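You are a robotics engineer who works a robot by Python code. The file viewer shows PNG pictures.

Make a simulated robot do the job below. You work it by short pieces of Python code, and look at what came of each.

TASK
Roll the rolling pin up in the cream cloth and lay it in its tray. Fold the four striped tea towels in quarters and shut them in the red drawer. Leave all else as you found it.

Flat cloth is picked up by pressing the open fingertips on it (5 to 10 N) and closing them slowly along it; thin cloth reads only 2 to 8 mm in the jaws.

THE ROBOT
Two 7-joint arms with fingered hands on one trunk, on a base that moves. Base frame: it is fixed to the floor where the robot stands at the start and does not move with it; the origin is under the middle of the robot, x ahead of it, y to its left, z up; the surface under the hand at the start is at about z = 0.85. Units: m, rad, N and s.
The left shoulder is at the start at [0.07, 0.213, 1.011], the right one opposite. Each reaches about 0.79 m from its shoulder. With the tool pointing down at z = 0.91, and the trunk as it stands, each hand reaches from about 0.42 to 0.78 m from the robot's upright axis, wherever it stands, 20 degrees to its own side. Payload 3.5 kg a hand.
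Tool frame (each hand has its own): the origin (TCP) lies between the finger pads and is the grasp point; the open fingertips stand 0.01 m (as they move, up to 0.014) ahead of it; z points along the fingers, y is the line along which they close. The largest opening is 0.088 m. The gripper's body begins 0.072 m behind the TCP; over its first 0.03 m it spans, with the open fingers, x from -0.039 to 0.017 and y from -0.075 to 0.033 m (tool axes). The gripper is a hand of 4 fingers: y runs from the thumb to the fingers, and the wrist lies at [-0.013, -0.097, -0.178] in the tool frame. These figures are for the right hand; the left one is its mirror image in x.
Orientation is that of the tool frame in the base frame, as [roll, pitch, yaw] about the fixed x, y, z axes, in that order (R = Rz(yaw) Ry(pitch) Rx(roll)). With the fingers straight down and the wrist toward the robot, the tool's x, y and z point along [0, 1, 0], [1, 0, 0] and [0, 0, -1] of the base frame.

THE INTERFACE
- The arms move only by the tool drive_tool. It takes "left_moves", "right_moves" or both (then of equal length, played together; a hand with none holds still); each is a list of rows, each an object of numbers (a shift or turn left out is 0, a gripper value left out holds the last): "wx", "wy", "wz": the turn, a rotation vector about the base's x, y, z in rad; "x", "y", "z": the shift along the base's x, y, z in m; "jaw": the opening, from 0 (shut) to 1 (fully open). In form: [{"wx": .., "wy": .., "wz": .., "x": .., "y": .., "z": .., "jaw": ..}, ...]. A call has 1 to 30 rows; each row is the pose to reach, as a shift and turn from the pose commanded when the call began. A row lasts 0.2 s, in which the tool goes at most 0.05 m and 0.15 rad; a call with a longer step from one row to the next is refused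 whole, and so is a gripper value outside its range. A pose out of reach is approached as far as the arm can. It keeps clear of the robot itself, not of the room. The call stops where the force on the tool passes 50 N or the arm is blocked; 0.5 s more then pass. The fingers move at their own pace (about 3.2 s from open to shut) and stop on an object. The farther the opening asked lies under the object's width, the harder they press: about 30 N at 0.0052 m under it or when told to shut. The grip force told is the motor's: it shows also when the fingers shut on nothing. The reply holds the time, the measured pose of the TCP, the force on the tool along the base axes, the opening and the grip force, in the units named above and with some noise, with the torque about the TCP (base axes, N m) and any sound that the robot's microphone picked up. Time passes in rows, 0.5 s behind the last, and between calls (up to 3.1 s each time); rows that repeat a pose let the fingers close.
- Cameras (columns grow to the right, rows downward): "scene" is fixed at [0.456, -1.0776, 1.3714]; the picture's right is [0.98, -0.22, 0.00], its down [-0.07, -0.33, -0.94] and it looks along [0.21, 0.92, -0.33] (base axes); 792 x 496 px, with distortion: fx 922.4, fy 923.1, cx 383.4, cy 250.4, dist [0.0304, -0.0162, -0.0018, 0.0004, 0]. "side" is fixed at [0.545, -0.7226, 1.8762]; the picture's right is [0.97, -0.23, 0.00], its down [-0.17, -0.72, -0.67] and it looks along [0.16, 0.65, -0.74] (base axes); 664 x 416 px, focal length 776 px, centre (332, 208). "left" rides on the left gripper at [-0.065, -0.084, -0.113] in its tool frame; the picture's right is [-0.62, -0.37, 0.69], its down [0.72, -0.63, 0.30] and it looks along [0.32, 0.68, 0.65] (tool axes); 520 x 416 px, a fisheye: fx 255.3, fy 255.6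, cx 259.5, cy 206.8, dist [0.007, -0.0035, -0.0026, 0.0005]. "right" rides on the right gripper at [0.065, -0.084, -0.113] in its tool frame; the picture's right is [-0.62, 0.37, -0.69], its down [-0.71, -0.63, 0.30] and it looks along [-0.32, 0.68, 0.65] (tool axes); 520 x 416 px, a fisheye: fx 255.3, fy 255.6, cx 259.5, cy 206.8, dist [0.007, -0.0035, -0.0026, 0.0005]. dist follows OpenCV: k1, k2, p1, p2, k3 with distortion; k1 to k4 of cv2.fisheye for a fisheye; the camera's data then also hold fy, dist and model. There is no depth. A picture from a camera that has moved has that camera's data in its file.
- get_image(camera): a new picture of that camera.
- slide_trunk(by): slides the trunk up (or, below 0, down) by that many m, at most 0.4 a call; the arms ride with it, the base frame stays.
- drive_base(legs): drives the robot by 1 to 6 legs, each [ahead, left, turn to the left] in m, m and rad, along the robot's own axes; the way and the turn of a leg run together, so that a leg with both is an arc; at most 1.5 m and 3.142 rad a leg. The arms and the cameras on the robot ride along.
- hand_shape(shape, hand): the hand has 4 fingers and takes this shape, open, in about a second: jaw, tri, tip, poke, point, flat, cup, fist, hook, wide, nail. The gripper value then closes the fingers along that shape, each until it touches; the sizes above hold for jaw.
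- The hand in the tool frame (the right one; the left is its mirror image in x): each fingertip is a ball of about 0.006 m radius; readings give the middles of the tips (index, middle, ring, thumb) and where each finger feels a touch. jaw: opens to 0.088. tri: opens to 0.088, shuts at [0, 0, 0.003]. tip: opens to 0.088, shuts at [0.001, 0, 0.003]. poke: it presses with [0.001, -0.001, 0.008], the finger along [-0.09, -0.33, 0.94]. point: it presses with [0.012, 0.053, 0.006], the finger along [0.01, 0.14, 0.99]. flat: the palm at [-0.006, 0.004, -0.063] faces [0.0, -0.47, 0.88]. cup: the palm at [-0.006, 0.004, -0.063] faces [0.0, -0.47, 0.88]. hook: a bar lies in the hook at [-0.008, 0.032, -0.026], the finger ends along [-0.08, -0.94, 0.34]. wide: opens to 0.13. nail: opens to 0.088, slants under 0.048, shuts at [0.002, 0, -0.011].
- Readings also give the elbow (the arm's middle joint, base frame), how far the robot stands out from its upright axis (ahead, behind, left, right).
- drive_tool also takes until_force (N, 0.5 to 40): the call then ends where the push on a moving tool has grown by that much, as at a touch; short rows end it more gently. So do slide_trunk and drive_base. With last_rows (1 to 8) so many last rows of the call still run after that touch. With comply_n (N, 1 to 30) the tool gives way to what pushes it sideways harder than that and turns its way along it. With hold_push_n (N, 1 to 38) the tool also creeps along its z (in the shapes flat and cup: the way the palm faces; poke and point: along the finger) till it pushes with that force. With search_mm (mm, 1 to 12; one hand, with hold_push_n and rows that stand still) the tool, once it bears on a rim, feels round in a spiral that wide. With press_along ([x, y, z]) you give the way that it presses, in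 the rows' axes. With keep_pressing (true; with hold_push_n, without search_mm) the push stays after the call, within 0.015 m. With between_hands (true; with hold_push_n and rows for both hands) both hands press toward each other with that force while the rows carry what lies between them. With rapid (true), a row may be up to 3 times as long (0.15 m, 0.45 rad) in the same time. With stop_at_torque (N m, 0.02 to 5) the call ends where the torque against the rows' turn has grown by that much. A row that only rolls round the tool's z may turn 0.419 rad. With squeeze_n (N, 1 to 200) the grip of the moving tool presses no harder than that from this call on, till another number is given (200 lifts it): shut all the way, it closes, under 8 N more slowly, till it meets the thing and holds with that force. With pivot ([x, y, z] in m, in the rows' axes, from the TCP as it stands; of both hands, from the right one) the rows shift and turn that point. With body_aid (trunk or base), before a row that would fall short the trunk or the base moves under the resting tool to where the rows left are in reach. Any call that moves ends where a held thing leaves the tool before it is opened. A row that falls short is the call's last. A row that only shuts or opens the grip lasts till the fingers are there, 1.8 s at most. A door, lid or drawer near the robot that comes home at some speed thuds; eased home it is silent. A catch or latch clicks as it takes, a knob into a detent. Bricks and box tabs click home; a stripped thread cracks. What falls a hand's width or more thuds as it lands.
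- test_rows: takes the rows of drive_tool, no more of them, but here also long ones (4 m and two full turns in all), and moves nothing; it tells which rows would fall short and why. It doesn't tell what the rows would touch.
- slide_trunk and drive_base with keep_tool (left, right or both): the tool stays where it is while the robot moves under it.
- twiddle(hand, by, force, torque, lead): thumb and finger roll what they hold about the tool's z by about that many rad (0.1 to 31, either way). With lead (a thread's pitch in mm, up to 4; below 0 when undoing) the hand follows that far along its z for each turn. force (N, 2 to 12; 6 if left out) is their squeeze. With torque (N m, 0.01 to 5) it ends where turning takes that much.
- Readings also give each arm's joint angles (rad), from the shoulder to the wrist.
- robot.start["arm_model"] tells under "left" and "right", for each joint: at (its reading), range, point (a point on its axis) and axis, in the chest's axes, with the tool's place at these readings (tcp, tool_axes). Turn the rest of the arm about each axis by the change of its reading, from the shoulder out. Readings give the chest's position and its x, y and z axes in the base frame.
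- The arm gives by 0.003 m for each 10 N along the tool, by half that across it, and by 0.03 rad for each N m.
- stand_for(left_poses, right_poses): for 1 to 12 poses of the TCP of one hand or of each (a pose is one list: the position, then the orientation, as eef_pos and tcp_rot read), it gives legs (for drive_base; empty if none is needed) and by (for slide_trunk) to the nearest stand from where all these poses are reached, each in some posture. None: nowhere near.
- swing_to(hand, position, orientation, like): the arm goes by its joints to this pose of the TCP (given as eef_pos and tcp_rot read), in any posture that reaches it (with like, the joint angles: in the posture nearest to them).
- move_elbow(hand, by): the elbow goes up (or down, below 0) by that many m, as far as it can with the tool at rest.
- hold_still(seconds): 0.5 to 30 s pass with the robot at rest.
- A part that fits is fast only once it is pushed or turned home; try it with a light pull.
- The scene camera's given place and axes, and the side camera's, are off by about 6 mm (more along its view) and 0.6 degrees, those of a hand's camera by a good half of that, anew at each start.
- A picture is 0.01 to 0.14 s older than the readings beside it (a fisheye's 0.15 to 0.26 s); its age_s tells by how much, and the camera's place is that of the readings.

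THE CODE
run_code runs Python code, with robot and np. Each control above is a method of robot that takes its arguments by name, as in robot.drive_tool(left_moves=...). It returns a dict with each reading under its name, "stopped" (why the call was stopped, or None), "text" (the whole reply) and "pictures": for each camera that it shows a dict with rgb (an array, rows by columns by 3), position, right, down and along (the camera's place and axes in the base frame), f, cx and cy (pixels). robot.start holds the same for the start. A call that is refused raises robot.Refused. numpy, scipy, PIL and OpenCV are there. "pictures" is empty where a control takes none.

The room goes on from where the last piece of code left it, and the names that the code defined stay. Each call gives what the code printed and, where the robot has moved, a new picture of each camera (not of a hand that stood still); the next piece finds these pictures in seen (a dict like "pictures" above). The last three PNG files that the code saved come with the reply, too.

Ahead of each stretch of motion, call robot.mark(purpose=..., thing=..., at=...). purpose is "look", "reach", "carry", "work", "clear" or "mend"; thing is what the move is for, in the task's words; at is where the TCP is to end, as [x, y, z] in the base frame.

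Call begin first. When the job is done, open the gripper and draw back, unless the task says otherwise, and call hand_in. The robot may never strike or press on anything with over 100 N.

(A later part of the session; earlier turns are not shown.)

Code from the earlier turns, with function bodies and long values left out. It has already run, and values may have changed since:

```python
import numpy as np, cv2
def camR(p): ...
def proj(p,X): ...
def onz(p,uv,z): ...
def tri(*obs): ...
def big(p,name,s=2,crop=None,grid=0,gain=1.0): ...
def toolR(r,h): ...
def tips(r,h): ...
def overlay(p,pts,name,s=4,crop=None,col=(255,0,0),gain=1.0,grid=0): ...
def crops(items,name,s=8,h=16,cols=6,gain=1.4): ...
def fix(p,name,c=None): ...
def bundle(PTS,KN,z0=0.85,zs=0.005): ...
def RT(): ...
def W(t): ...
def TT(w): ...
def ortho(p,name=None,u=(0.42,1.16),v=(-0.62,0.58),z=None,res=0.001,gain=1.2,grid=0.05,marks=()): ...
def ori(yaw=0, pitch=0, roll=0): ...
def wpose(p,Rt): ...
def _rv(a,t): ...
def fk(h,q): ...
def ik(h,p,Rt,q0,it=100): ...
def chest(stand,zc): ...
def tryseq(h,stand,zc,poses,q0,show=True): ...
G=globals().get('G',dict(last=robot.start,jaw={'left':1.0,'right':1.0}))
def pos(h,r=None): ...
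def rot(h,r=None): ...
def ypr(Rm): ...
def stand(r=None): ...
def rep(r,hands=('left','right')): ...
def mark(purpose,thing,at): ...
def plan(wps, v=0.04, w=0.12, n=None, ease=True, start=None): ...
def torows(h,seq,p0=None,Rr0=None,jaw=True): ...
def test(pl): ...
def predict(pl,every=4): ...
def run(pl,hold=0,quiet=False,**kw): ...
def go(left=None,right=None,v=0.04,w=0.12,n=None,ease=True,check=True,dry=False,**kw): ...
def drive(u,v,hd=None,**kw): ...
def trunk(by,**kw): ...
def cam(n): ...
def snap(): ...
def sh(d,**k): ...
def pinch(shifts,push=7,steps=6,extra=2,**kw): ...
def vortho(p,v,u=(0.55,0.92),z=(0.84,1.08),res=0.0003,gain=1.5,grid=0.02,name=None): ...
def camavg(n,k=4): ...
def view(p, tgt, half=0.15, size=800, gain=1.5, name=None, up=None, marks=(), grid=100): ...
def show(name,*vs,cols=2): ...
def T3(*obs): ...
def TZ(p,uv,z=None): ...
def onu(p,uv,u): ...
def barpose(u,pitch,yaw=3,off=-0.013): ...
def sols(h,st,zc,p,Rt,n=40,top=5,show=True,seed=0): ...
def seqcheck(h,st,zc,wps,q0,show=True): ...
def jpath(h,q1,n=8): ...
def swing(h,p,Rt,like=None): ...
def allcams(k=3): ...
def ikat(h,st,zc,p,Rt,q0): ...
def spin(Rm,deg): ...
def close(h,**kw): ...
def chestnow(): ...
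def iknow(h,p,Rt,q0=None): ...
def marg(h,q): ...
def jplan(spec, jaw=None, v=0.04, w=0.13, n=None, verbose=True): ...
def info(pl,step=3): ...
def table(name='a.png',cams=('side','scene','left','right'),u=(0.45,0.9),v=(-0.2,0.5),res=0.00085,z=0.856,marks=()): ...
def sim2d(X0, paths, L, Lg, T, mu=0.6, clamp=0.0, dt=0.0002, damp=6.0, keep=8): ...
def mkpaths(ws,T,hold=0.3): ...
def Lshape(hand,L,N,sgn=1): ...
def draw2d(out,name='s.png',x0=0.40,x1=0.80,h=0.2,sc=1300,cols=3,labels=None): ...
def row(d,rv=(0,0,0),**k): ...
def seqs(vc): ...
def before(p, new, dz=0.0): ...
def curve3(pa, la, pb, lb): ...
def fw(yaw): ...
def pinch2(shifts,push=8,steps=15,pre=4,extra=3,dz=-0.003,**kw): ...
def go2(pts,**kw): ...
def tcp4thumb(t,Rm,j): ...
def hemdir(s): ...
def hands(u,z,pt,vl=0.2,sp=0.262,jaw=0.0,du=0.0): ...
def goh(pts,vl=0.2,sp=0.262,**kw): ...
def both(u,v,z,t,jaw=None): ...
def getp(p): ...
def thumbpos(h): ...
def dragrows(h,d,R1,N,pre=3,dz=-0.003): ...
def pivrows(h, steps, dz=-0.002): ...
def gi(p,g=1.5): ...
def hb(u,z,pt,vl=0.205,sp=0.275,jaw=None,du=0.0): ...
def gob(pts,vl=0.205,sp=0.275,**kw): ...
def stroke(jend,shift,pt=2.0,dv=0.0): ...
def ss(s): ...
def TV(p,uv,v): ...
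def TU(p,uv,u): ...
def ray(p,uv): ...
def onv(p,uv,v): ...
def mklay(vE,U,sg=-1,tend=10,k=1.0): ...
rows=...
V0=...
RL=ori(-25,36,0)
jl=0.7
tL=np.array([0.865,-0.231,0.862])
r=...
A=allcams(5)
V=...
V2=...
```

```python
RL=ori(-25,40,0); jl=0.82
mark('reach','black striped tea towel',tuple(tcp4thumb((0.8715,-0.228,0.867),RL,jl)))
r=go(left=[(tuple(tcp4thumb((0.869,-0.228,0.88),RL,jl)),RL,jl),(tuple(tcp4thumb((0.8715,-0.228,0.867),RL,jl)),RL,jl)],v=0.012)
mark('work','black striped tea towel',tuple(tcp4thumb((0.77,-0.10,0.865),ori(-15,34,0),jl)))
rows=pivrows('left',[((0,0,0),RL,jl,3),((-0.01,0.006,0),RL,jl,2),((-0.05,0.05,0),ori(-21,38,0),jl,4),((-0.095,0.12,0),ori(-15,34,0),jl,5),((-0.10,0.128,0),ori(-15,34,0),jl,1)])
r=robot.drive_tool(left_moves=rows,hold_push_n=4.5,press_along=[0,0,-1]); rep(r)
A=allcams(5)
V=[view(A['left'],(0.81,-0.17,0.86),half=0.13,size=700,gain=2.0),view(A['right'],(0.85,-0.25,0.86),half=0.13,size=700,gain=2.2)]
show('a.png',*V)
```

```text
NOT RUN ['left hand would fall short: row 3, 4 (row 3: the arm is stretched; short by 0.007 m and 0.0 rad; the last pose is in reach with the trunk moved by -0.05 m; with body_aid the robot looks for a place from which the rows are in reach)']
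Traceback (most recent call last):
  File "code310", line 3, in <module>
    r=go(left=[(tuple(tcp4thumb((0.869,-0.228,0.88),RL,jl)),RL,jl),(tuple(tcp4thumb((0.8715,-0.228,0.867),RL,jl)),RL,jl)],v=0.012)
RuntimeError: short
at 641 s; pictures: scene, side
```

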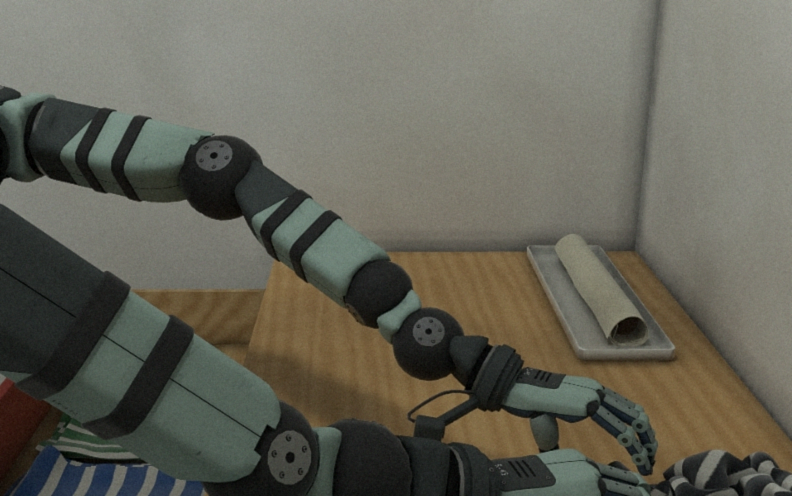

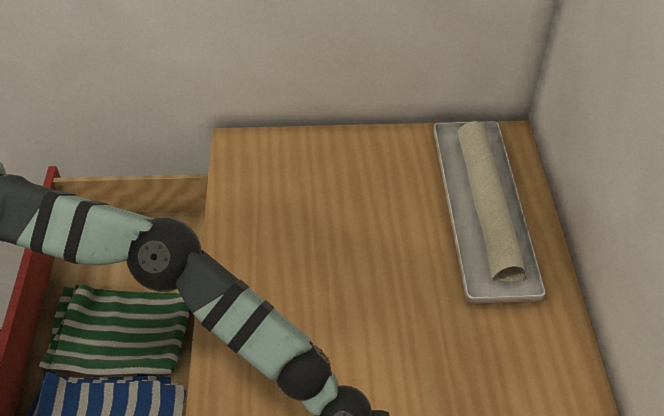

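```python
for yw,pt,j in [(-25,35,0.7),(-25,32,0.7),(-30,33,0.75),(-25,28,0.8),(-30,30,0.6)]:
    R_=ori(yw,pt,0); print(yw,pt,j,end=' ')
    print(test(plan({'left':[(tuple(tcp4thumb((0.8715,-0.228,0.862),R_,j)),R_,j)]},v=0.012)) if False else '',end='')
    go(left=[(tuple(tcp4thumb((0.8715,-0.228,0.862),R_,j)),R_,j)],v=0.012,dry=True)
```

```text
-25 35 0.7 4 rows ['left hand would fall short: row 3, 4 (row 3: the arm is stretched; short by 0.007 m and 0.0 rad; the last pose is in reach with the trunk moved by -0.05 m; with body_aid the robot looks for a place from which the rows are in reach)']
  predict left max err 0.0153 elbow max v -0.002 end [ 0.46 -0.04  1.05] q [ 1.4  -0.27  0.76  0.38  0.    0.17 -0.84]
-25 32 0.7 4 rows ['left hand would fall short: row 3, 4 (row 3: the arm is stretched; short by 0.011 m and 0.017 rad; the last pose is in reach with the trunk moved by -0.05 m; with body_aid the robot looks for a place from which the rows are in reach)']
  predict left max err 0.0626 elbow max v -0.003 end [ 0.47 -0.03  1.05] q [ 1.33 -0.34  0.49  0.21  0.04 -0.01 -0.59]
-30 33 0.75 4 rows ['left hand would fall short: row 3, 4 (row 3: the arm is stretched; short by 0.011 m and 0.035 rad; the last pose is in reach with the trunk moved by -0.1 m; with body_aid the robot looks for a place from which the rows are in reach)']
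  predict left max err 0.0469 elbow max v -0.002 end [ 0.47 -0.03  1.06] q [ 1.31 -0.31  0.9   0.19 -0.01 -0.06 -1.04]
-25 28 0.8 5 rows ['left hand would fall short: row 3, 4, 5 (row 3: the arm is stretched; short by 0.008 m and 0.035 rad; the last pose is in reach with the trunk moved by -0.15 m; with body_aid the robot looks for a place from which the rows are in reach)']
  predict left max err 0.0833 elbow max v -0.004 end [ 0.48 -0.04  1.08] q [ 1.39 -0.36  0.52  0.21  0.09 -0.03 -0.6 ]
-30 30 0.6 4 rows ['left hand would fall short: row 3, 4 (row 3: the arm is stretched; short by 0.012 m and 0.035 rad; the last pose is in reach with the trunk moved by -0.1 m; with body_aid the robot looks for a place from which the rows are in reach)']
  predict left max err 0.0193 elbow max v -0.002 end [ 0.48 -0.02  1.08] q [ 1.23 -0.36  0.63  0.07  0.   -0.21 -0.8 ]
at 641 s; pictures: scene, side
```

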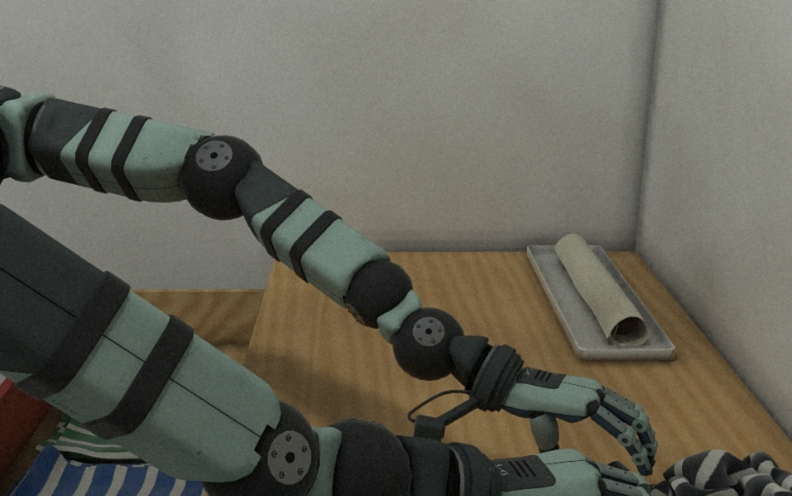

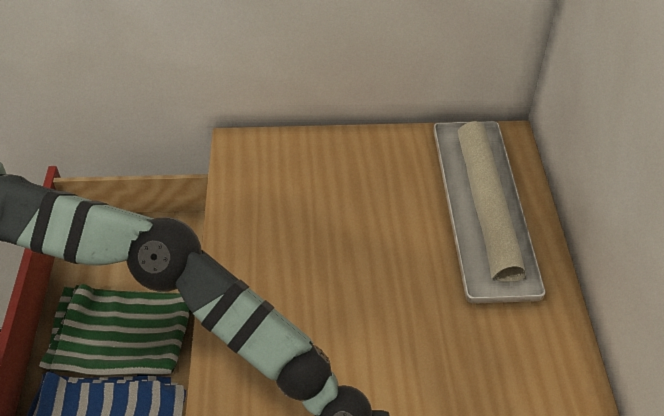

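```python
for yw,pt,j in [(-25,42,0.5),(-25,46,0.6),(-20,44,0.55),(-15,44,0.55),(-25,46,0.45)]:
    R_=ori(yw,pt,0); print(yw,pt,j,end=' ')
    go(left=[(tuple(tcp4thumb((0.8715,-0.228,0.863),R_,j)),R_,j)],v=0.012,dry=True)
```

```text
-25 42 0.5 4 rows ['every row is in reach']
  predict left max err 0.0002 elbow max v 0.003 end [ 0.47 -0.02  1.05] q [ 1.28 -0.3   0.73  0.24 -0.15  0.21 -0.88]
-25 46 0.6 3 rows ['every row is in reach']
  predict left max err 0.0009 elbow max v 0.003 end [ 0.47 -0.02  1.04] q [ 1.26 -0.33  0.46  0.2  -0.17  0.29 -0.62]
-20 44 0.55 3 rows ['every row is in reach']
  predict left max err 0.0002 elbow max v 0.000 end [ 0.47 -0.03  1.06] q [ 1.29 -0.31  0.74  0.29 -0.1   0.35 -0.87]
-15 44 0.55 3 rows ['every row is in reach']
  predict left max err 0.0004 elbow max v -0.003 end [ 0.46 -0.04  1.05] q [ 1.26 -0.36  0.79  0.22 -0.03  0.4  -0.88]
-25 46 0.45 4 rows ['every row is in reach']
  predict left max err 0.0001 elbow max v 0.005 end [ 0.47 -0.01  1.05] q [ 1.28 -0.27  0.7   0.31 -0.23  0.31 -0.88]
at 641 s; pictures: scene, side
```

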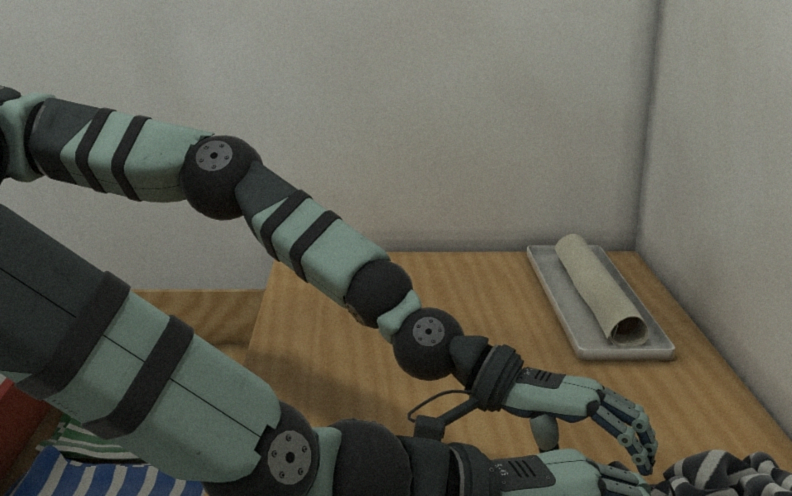

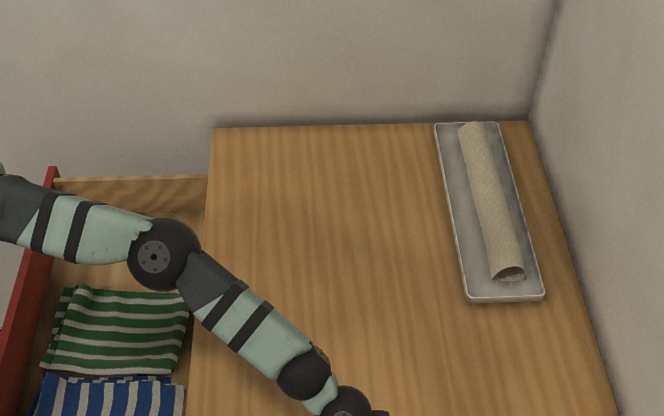

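```python
RL=ori(-21,44,0); jl=0.52
mark('reach','black striped tea towel',tuple(tcp4thumb((0.8715,-0.228,0.867),RL,jl)))
r=go(left=[(tuple(tcp4thumb((0.868,-0.228,0.881),RL,jl)),RL,jl),(tuple(tcp4thumb((0.8715,-0.228,0.867),RL,jl)),RL,jl)],v=0.01,w=0.06)
print(thumbpos('left'))
mark('work','black striped tea towel',tuple(tcp4thumb((0.77,-0.10,0.865),ori(-15,34,0),jl)))
rows=pivrows('left',[((0,0,0),RL,jl,3),((-0.01,0.006,0),RL,jl,2),((-0.05,0.05,0),ori(-19,39,0),jl,4),((-0.095,0.12,0),ori(-15,34,0),jl,5),((-0.10,0.128,0),ori(-15,34,0),jl,1)])
r=robot.drive_tool(left_moves=rows,hold_push_n=4.5,press_along=[0,0,-1]); rep(r); print(thumbpos('left'))
A=allcams(5)
V=[view(A['left'],(0.81,-0.17,0.86),half=0.13,size=700,gain=2.0),view(A['right'],(0.85,-0.25,0.86),half=0.13,size=700,gain=2.2)]
show('a.png',*V)
```

```text
t=643.0 stopped: None | stand [ 0.139 -0.129 -0.375] zc 1.153
   * left joints allow a turn about the tool's z of : [0.349, -0.349]
   left [ 0.8888 -0.2335  0.8904] ypr [-21.1  44.    0.2] w 0.0455 g 0.0 F [ 0.1 -0.4  0.5] elb [ 0.48 -0.01  1.08] q [ 1.37 -0.24  0.74  0.48 -0.12  0.43 -0.86]
[ 0.87119362 -0.22664638  0.86802027]
t=646.4 stopped: None | stand [ 0.139 -0.129 -0.375] zc 1.153
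   * left joints allow a turn about the tool's z of : [4.014, -2.443]
   left [ 0.7912 -0.1059  0.8828] ypr [-14.9  34.2  -0.4] w 0.0472 g 0.0 F [ 0.8 -1.7  5.3] elb [0.5  0.14 1.18] q [ 1.74  0.24  0.72  1.55 -0.04  0.85 -0.84]
   right [ 0.8202 -0.4112  0.9595] ypr [15.  32.9 -0. ] w 0.0637 g 0.0 F [-0.4  1.  -0.8] elb [ 0.43 -0.53  1.24] q [ 2.07  0.7   0.33  1.51 -0.35  0.28 -0.99]
[ 0.76959158 -0.10011541  0.86395817]
at 647 s; pictures: scene, left, side, a.png
```

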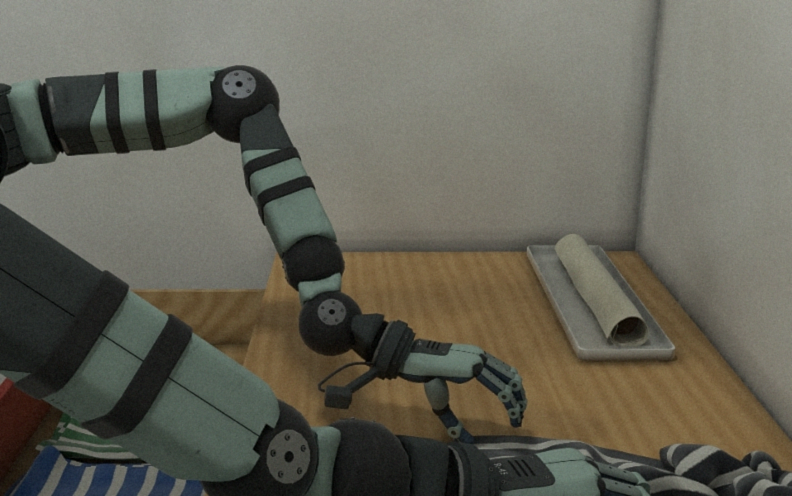

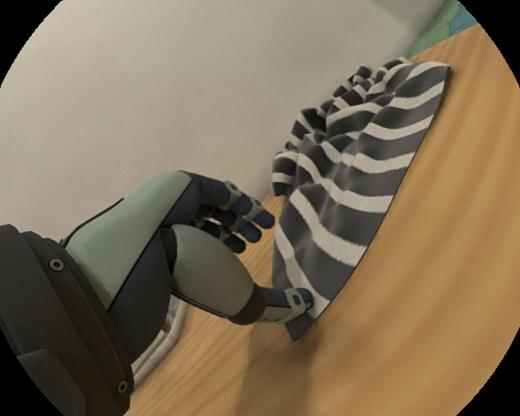

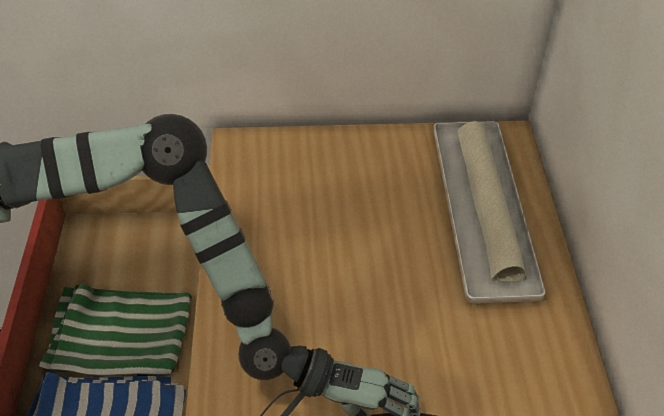

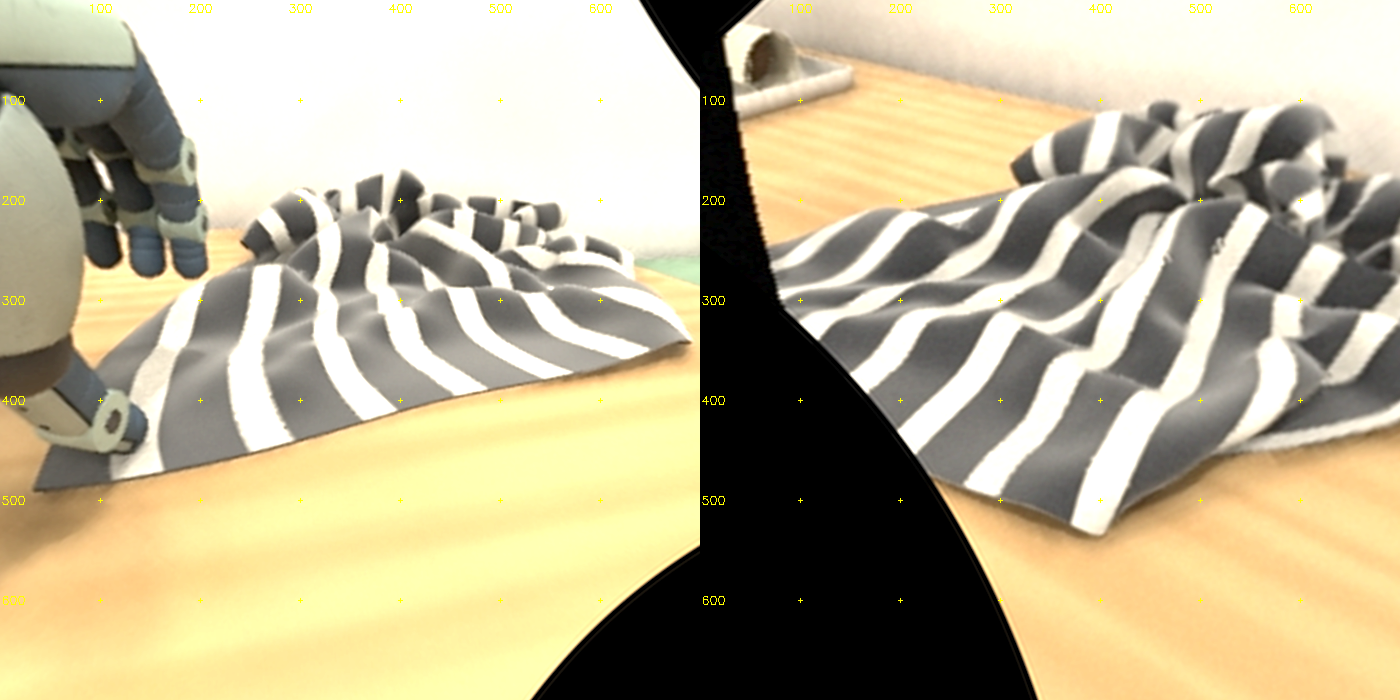

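```python
print('end',T3((V[0],(690,342)),(V[1],(402,535))))
print('w6',T3((V[0],(632,353)),(V[1],(283,490))))
print('C1',TZ(V[0],(35,490),0.855))
A=allcams(10)
V2=[view(A['left'],(0.85,-0.29,0.86),half=0.07,size=700,gain=2.3),view(A['right'],(0.87,-0.30,0.86),half=0.08,size=700,gain=2.5)]
show('a.png',*V2)
table('b.png',u=(0.72,1.12),v=(-0.42,-0.02),res=0.0006,cams=('left','right'))
```

```text
end (array([ 0.796 , -0.3108,  0.8544]), [0.0017, 0.0017])
w6 (array([ 0.7866, -0.2743,  0.8568]), [0.0018, 0.0018])
C1 [ 0.755  -0.0813  0.855 ]
at 647 s; pictures: a.png, b.png
```

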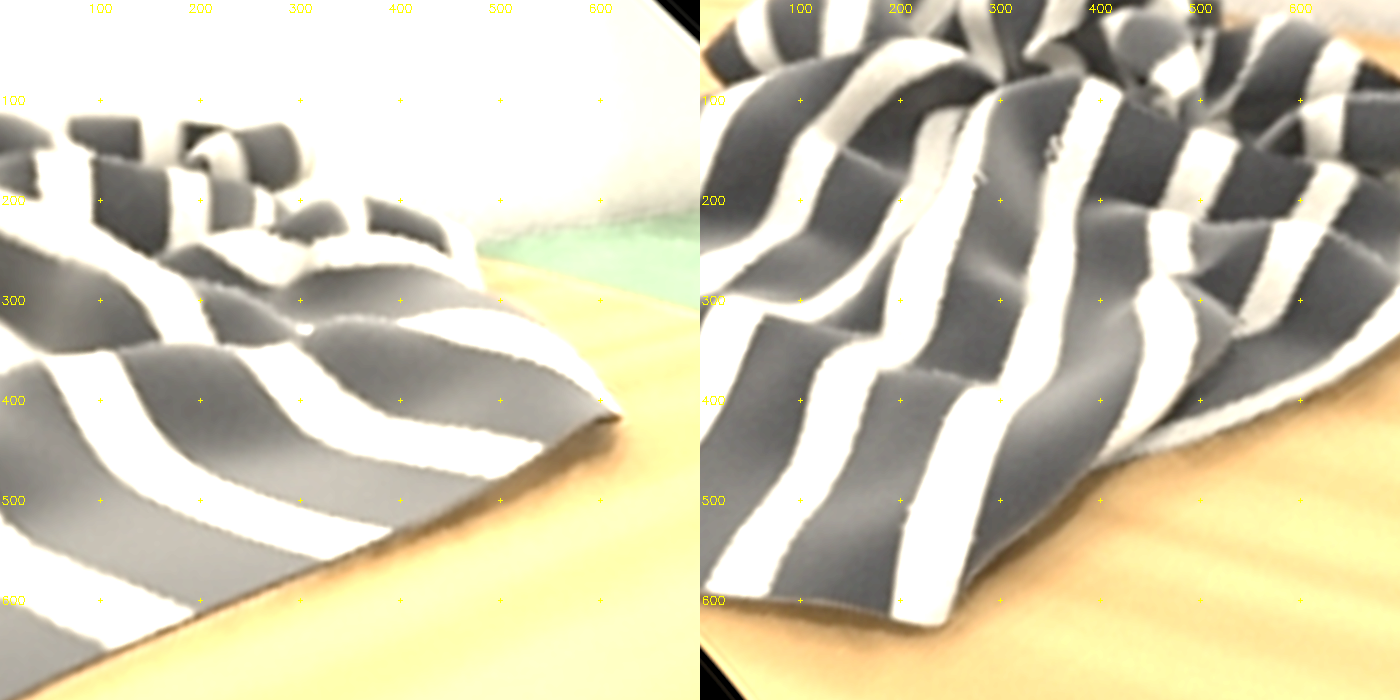

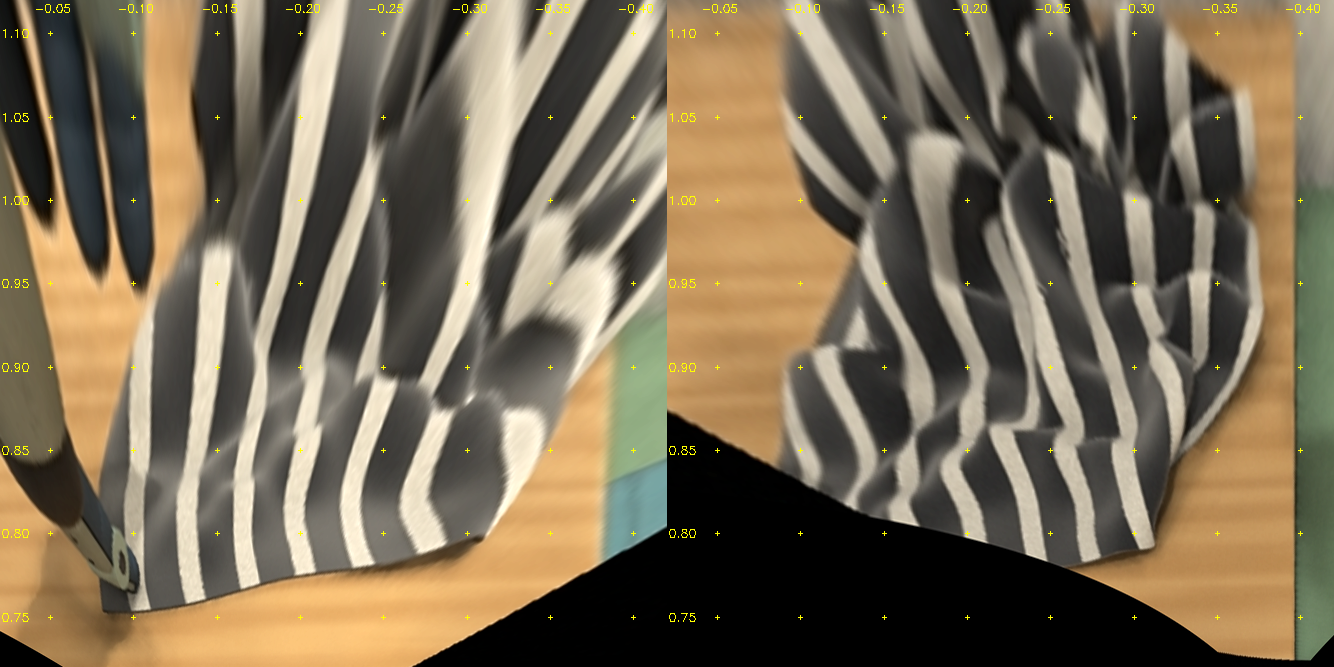

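```python
R1=ori(-5,32,0)
mark('work','black striped tea towel',tuple(tcp4thumb((0.745,0.04,0.865),R1,jl)))
rows=pivrows('left',[((-0.002,0.01,0),rot('left'),jl,2),((-0.022,0.13,0),R1,jl,7),((-0.024,0.14,0),R1,jl,1)],dz=-0.001)
r=robot.drive_tool(left_moves=rows,hold_push_n=4.5,press_along=[0,0,-1]); rep(r); print(thumbpos('left'))
A=allcams(5)
V=[view(A['left'],(0.80,-0.08,0.86),half=0.17,size=700,gain=1.8),view(A['right'],(0.85,-0.22,0.86),half=0.14,size=700,gain=2.2)]
show('a.png',*V)
table('b.png',u=(0.68,1.12),v=(-0.42,0.12),res=0.0008,cams=('scene','right'))
```

```text
t=649.0 stopped: None | stand [ 0.139 -0.129 -0.375] zc 1.153
   * left joints allow a turn about the tool's z of : [3.665, -2.618]
   left [0.7688 0.0388 0.8807] ypr [-5.1 31.8  0.3] w 0.0459 g 0.0 F [-0.2 -1.7  3.8] elb [0.47 0.21 1.21] q [ 1.88  0.5   0.51  1.78 -0.14  0.9  -0.84]
   right [ 0.8203 -0.4109  0.9594] ypr [15.  32.9 -0.1] w 0.0637 g 0.0 F [-0.6  1.1 -0.6] elb [ 0.43 -0.53  1.24] q [ 2.07  0.7   0.33  1.51 -0.35  0.28 -0.99]
[0.74573927 0.04084999 0.86279213]
at 649 s; pictures: scene, left, side, a.png, b.png
```

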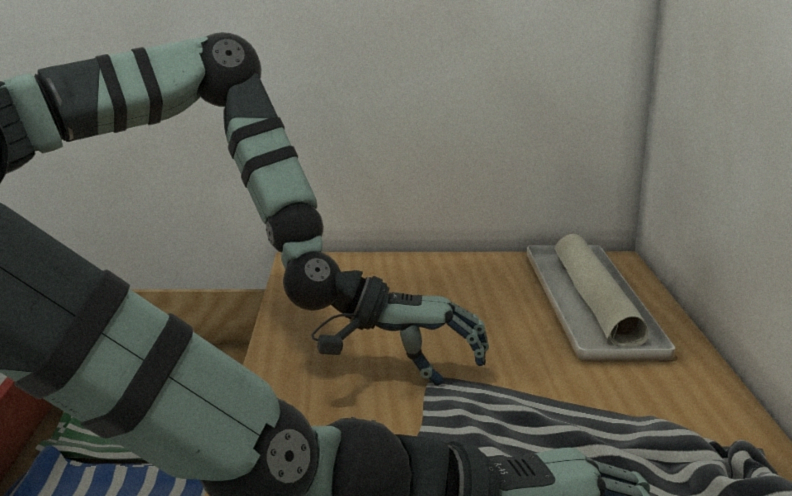

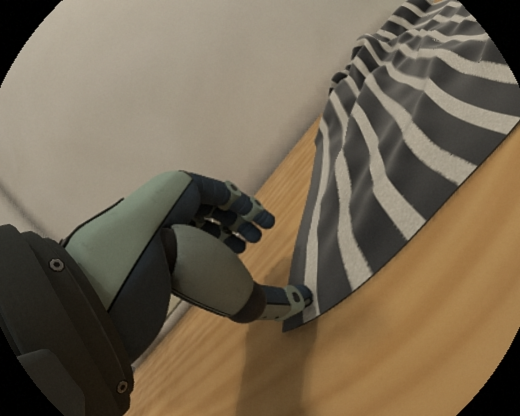

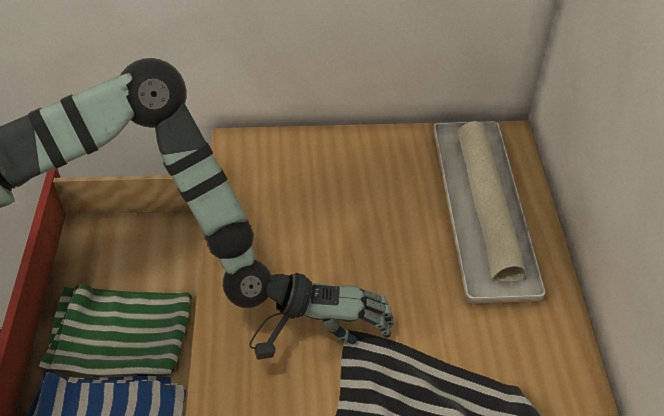

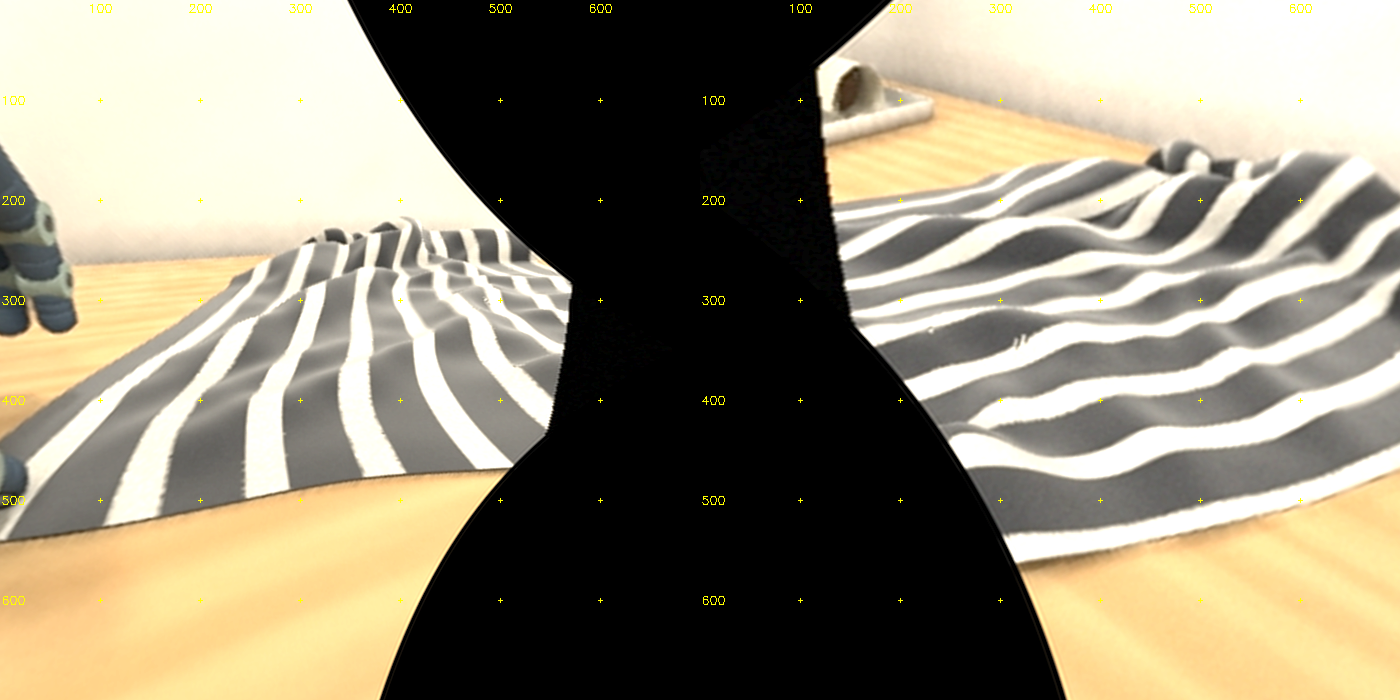

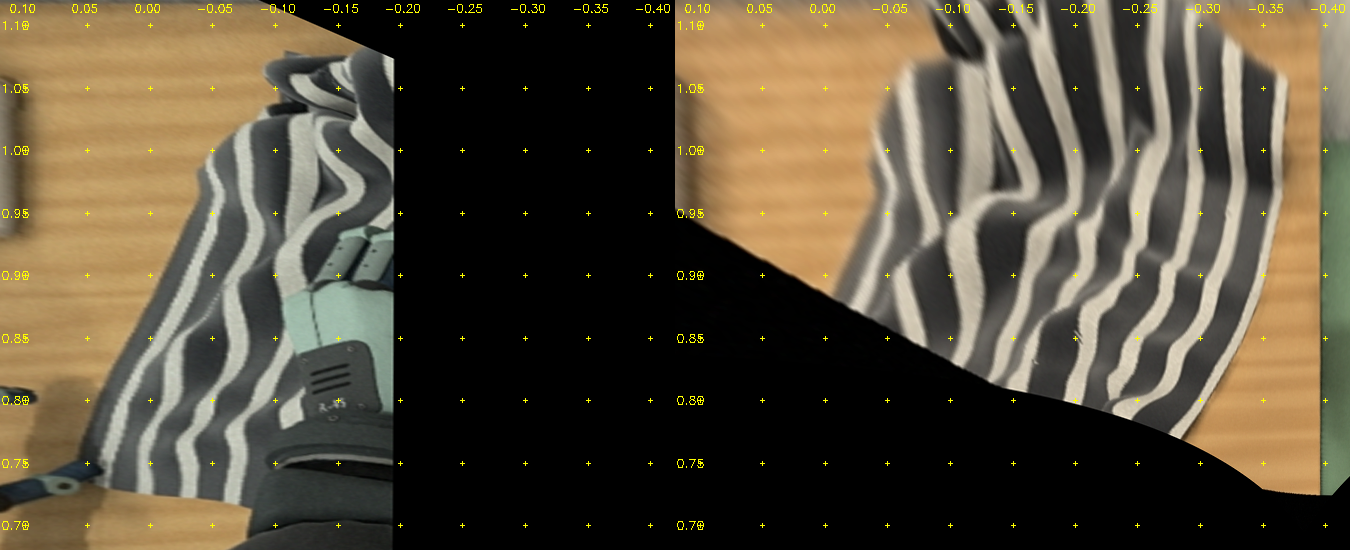

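```python
RR=ori(8,25,0); jr=0.55
mark('reach','black striped tea towel',tuple(tcp4thumb((0.725,-0.245,0.90),RR,jr)))
r=go(right=[((0.775,-0.33,0.95),ori(11,28,0),0.6),(tuple(tcp4thumb((0.715,-0.25,0.905),RR,jr)),RR,jr)],v=0.03)
A=allcams(5)
V=[view(A['right'],(0.73,-0.22,0.86),half=0.08,size=700,gain=2.0),view(A['scene'],(0.75,-0.1,0.86),half=0.12,size=700,gain=2.0)]
show('a.png',*V)
table('b.png',u=(0.64,1.12),v=(-0.42,0.12),res=0.0008,cams=('scene','right'))
```

```text
t=651.3 stopped: None | stand [ 0.139 -0.129 -0.375] zc 1.152
   * right joints allow a turn about the tool's z of : [4.014, -3.491]
   right [ 0.7412 -0.2453  0.9211] ypr [ 8.2 25.1  0. ] w 0.0492 g 0.1 F [-0.8  1.5 -0.5] elb [ 0.47 -0.44  1.26] q [ 2.06  0.4   0.61  1.9   0.28  0.8  -0.5 ]
at 651 s; pictures: scene, right, side, a.png, b.png
```

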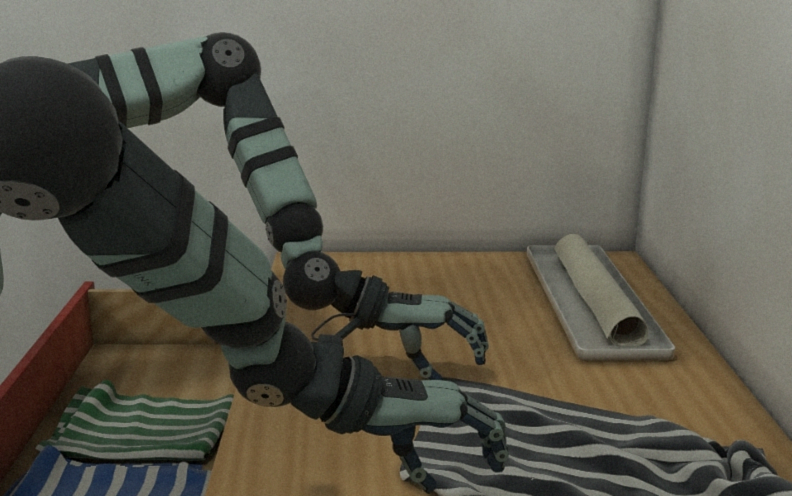

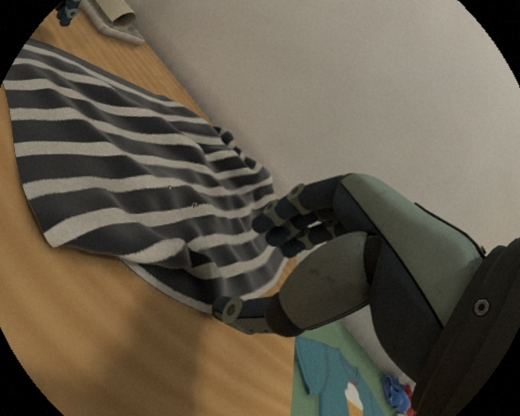

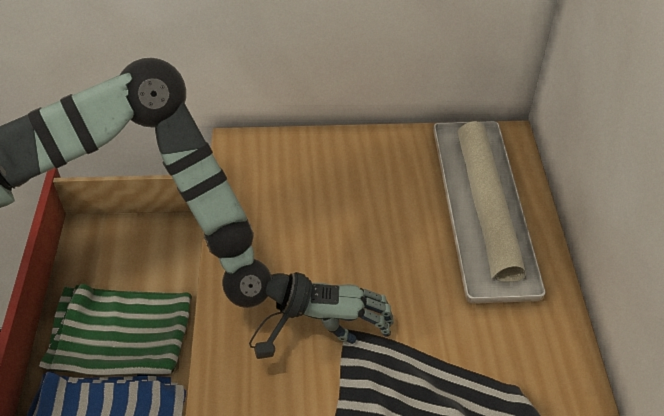

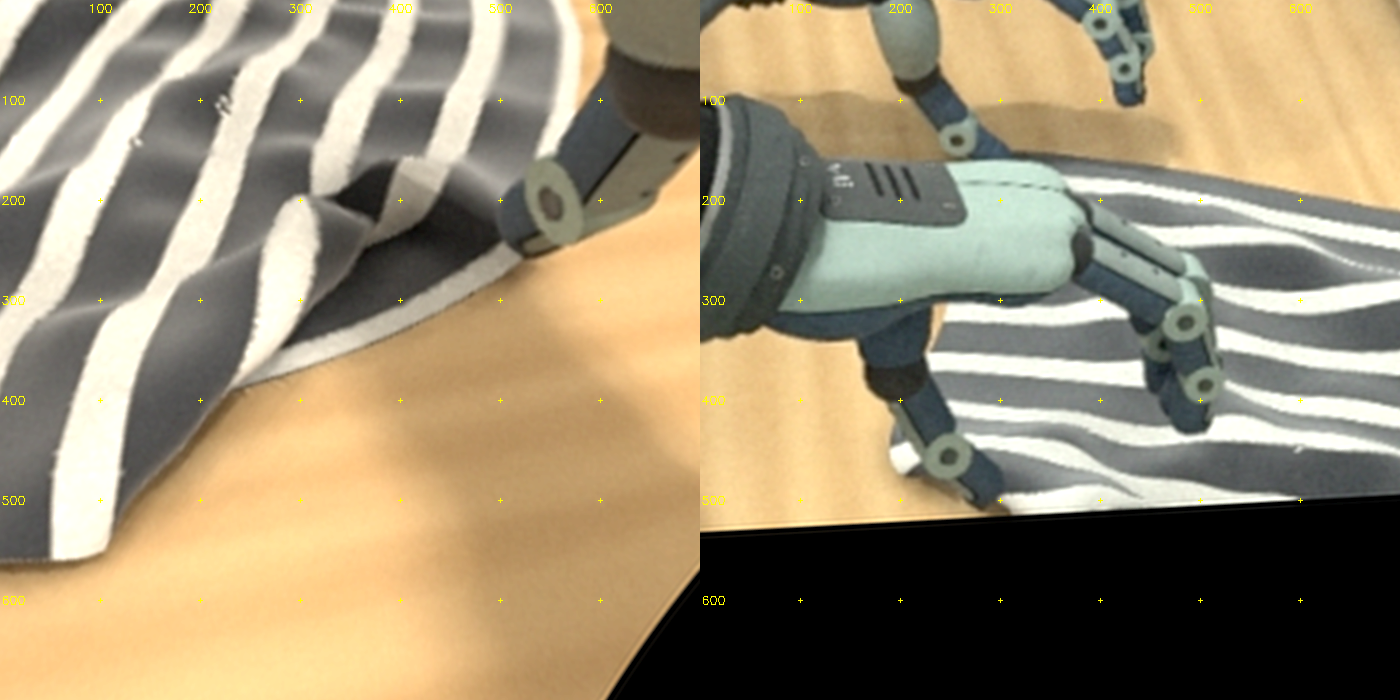

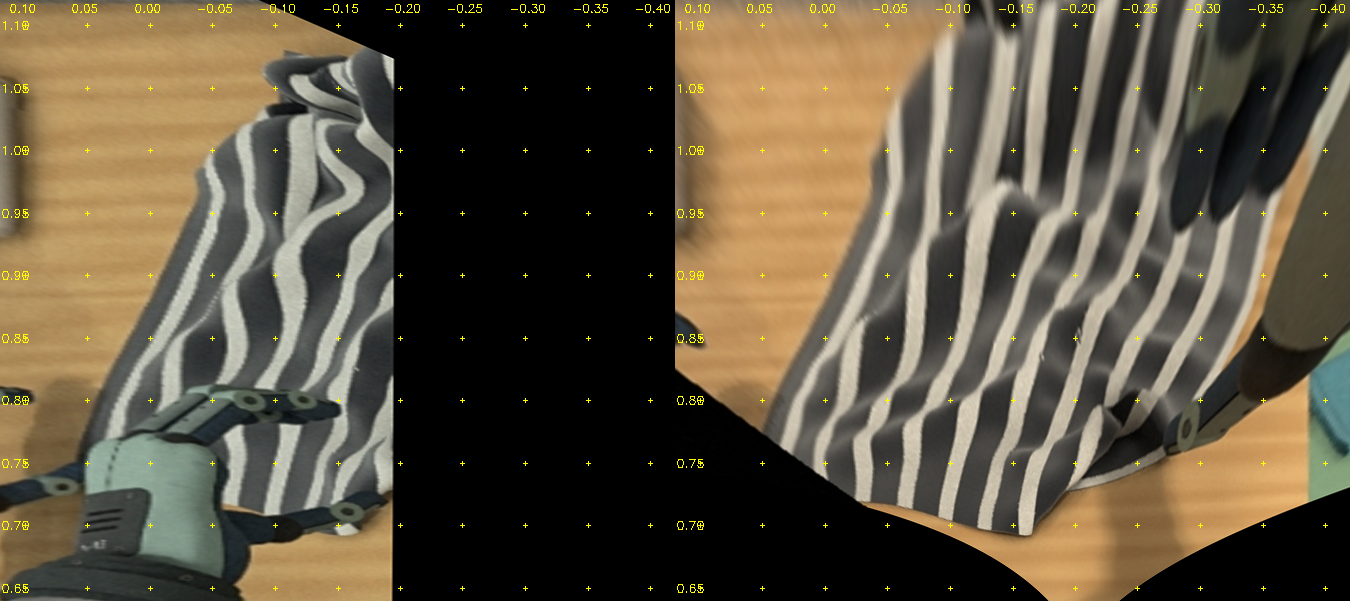

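```python
print('w7 hem',TZ(V[0],(80,560),0.860),T3((V[0],(80,558)),(V[1],(203,470))))
RR=ori(0,24,0); jr=0.55
qL=G['last']['left_joint angles']; qR=G['last']['right_joint angles']
s=stand()
for pt in (10,16):
    R_=ori(0,pt,0)
    seqcheck('left',s,1.153,[(tcp4thumb((0.66,0.05,0.863),ori(0,22,0),jl),ori(0,22,0)),(tcp4thumb((0.56,0.06,0.863),R_,jl),R_)],qL)
    seqcheck('right',s,1.153,[(tcp4thumb((0.704,-0.156,0.863),RR,jr),RR),(tcp4thumb((0.56,-0.14,0.863),R_,jr),R_)],qR)
    seqcheck('right',s,1.153,[(tcp4thumb((0.704,-0.156,0.863),RR,jr),RR),(tcp4thumb((0.56,-0.14,0.863),ori(15,pt,0),jr),ori(15,pt,0))],qR)
```

```text
w7 hem [ 0.6893 -0.1613  0.86  ] (array([ 0.6955, -0.1586,  0.8516]), [0.0008, 0.0008])
   left (np.float64(0.13930702246216603), np.float64(-0.1286153703595553), np.float64(-0.3748179182342045)) 1.153 err 0.0001 margin 0.18 (j4) elbow max v 0.26 end q [ 1.99  0.72  0.74  2.33  0.81  0.93 -0.21] [0.43 0.26 1.23]
   right (np.float64(0.13930702246216603), np.float64(-0.1286153703595553), np.float64(-0.3748179182342045)) 1.153 err 0.0001 margin 0.04 (j5) elbow max v -0.32 end q [1.79 0.   1.1  2.01 1.43 0.73 0.53] [ 0.5  -0.32  1.21]
   right (np.float64(0.13930702246216603), np.float64(-0.1286153703595553), np.float64(-0.3748179182342045)) 1.153 err 0.0001 margin 0.42 (j4) elbow max v -0.35 end q [1.87 0.13 1.   2.09 1.01 0.8  0.05] [ 0.49 -0.36  1.23]
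   left (np.float64(0.13930702246216603), np.float64(-0.1286153703595553), np.float64(-0.3748179182342045)) 1.153 err 0.0002 margin 0.14 (j4) elbow max v 0.27 end q [ 1.95  0.74  0.72  2.37  0.74  1.1  -0.26] [0.43 0.27 1.22]
   right (np.float64(0.13930702246216603), np.float64(-0.1286153703595553), np.float64(-0.3748179182342045)) 1.153 err 0.0001 margin 0.04 (j5) elbow max v -0.27 end q [ 1.89 -0.16  0.95  2.05  1.43  0.76  0.77] [ 0.48 -0.27  1.23]
   right (np.float64(0.13930702246216603), np.float64(-0.1286153703595553), np.float64(-0.3748179182342045)) 1.153 err 0.0002 margin 0.37 (j5) elbow max v -0.35 end q [1.84 0.11 1.   2.13 1.1  0.96 0.16] [ 0.49 -0.35  1.22]
at 651 s; pictures: none, as the robot has not moved
```

```python
RR=ori(12,24,0)
mark('reach','black striped tea towel',tuple(tcp4thumb((0.712,-0.160,0.866),RR,jr)))
r=go(right=[(tuple(tcp4thumb((0.71,-0.18,0.895),RR,jr)),RR,jr),(tuple(tcp4thumb((0.712,-0.160,0.880),RR,jr)),RR,jr),(tuple(tcp4thumb((0.712,-0.160,0.866),RR,jr)),RR,jr)],v=0.02)
tl,tr=thumbpos('left'),thumbpos('right'); print(tl,tr,np.linalg.norm(tl-tr))
dL=np.array([0.563,0.062,tl[2]])-tl; dR=np.array([0.569,-0.142,tr[2]])-tr
R1L,R1R=ori(0,16,0),ori(15,16,0)
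mark('work','black striped tea towel',tuple(tcp4thumb(tl+dL,R1L,jl)))
L=dragrows('left',dL,R1L,14,pre=3,dz=-0.001); R=dragrows('right',dR,R1R,14,pre=3,dz=-0.004)
r=robot.drive_tool(left_moves=L,right_moves=R,hold_push_n=4.5,press_along=[0,0,-1]); rep(r); print(thumbpos('left'),thumbpos('right'))
A=allcams(5)
table('b.png',u=(0.5,1.12),v=(-0.34,0.16),res=0.0008)
```

```text
t=653.1 stopped: None | stand [ 0.139 -0.129 -0.375] zc 1.153
   * right joints allow a turn about the tool's z of : [1.571, -4.014]
   right [ 0.7377 -0.1548  0.8813] ypr [11.7 24.   0.3] w 0.0492 g 0.1 F [-0.5  1.2 -0.2] elb [ 0.5  -0.37  1.23] q [ 1.89  0.17  0.73  1.74  0.41  0.82 -0.39]
[0.74550103 0.04180029 0.86317643] [ 0.71167098 -0.16020706  0.8661922 ] 0.20484271019779063
t=657.0 stopped: None | stand [ 0.139 -0.129 -0.375] zc 1.152
   * left joints allow a turn about the tool's z of : [0.0, 0.0]
   * right joints allow a turn about the tool's z of : [1.047, 0.0]
   left [0.5908 0.0635 0.8706] ypr [-0.2 16.2 -0.2] w 0.0452 g 0.1 F [ 0.7 -0.7  4. ] elb [0.43 0.27 1.23] q [ 2.    0.73  0.63  2.38  0.61  1.12 -0.33]
   right [ 0.5975 -0.1338  0.8719] ypr [15.2 16.  -0.5] w 0.0498 g 0.1 F [0.2 1.  2.7] elb [ 0.5  -0.34  1.23] q [1.88 0.08 0.94 2.13 1.06 0.95 0.18]
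[0.56367145 0.06357831 0.85959904] [ 0.57008797 -0.14125271  0.86062065]
at 657 s; pictures: scene, right, left, side, b.png
```

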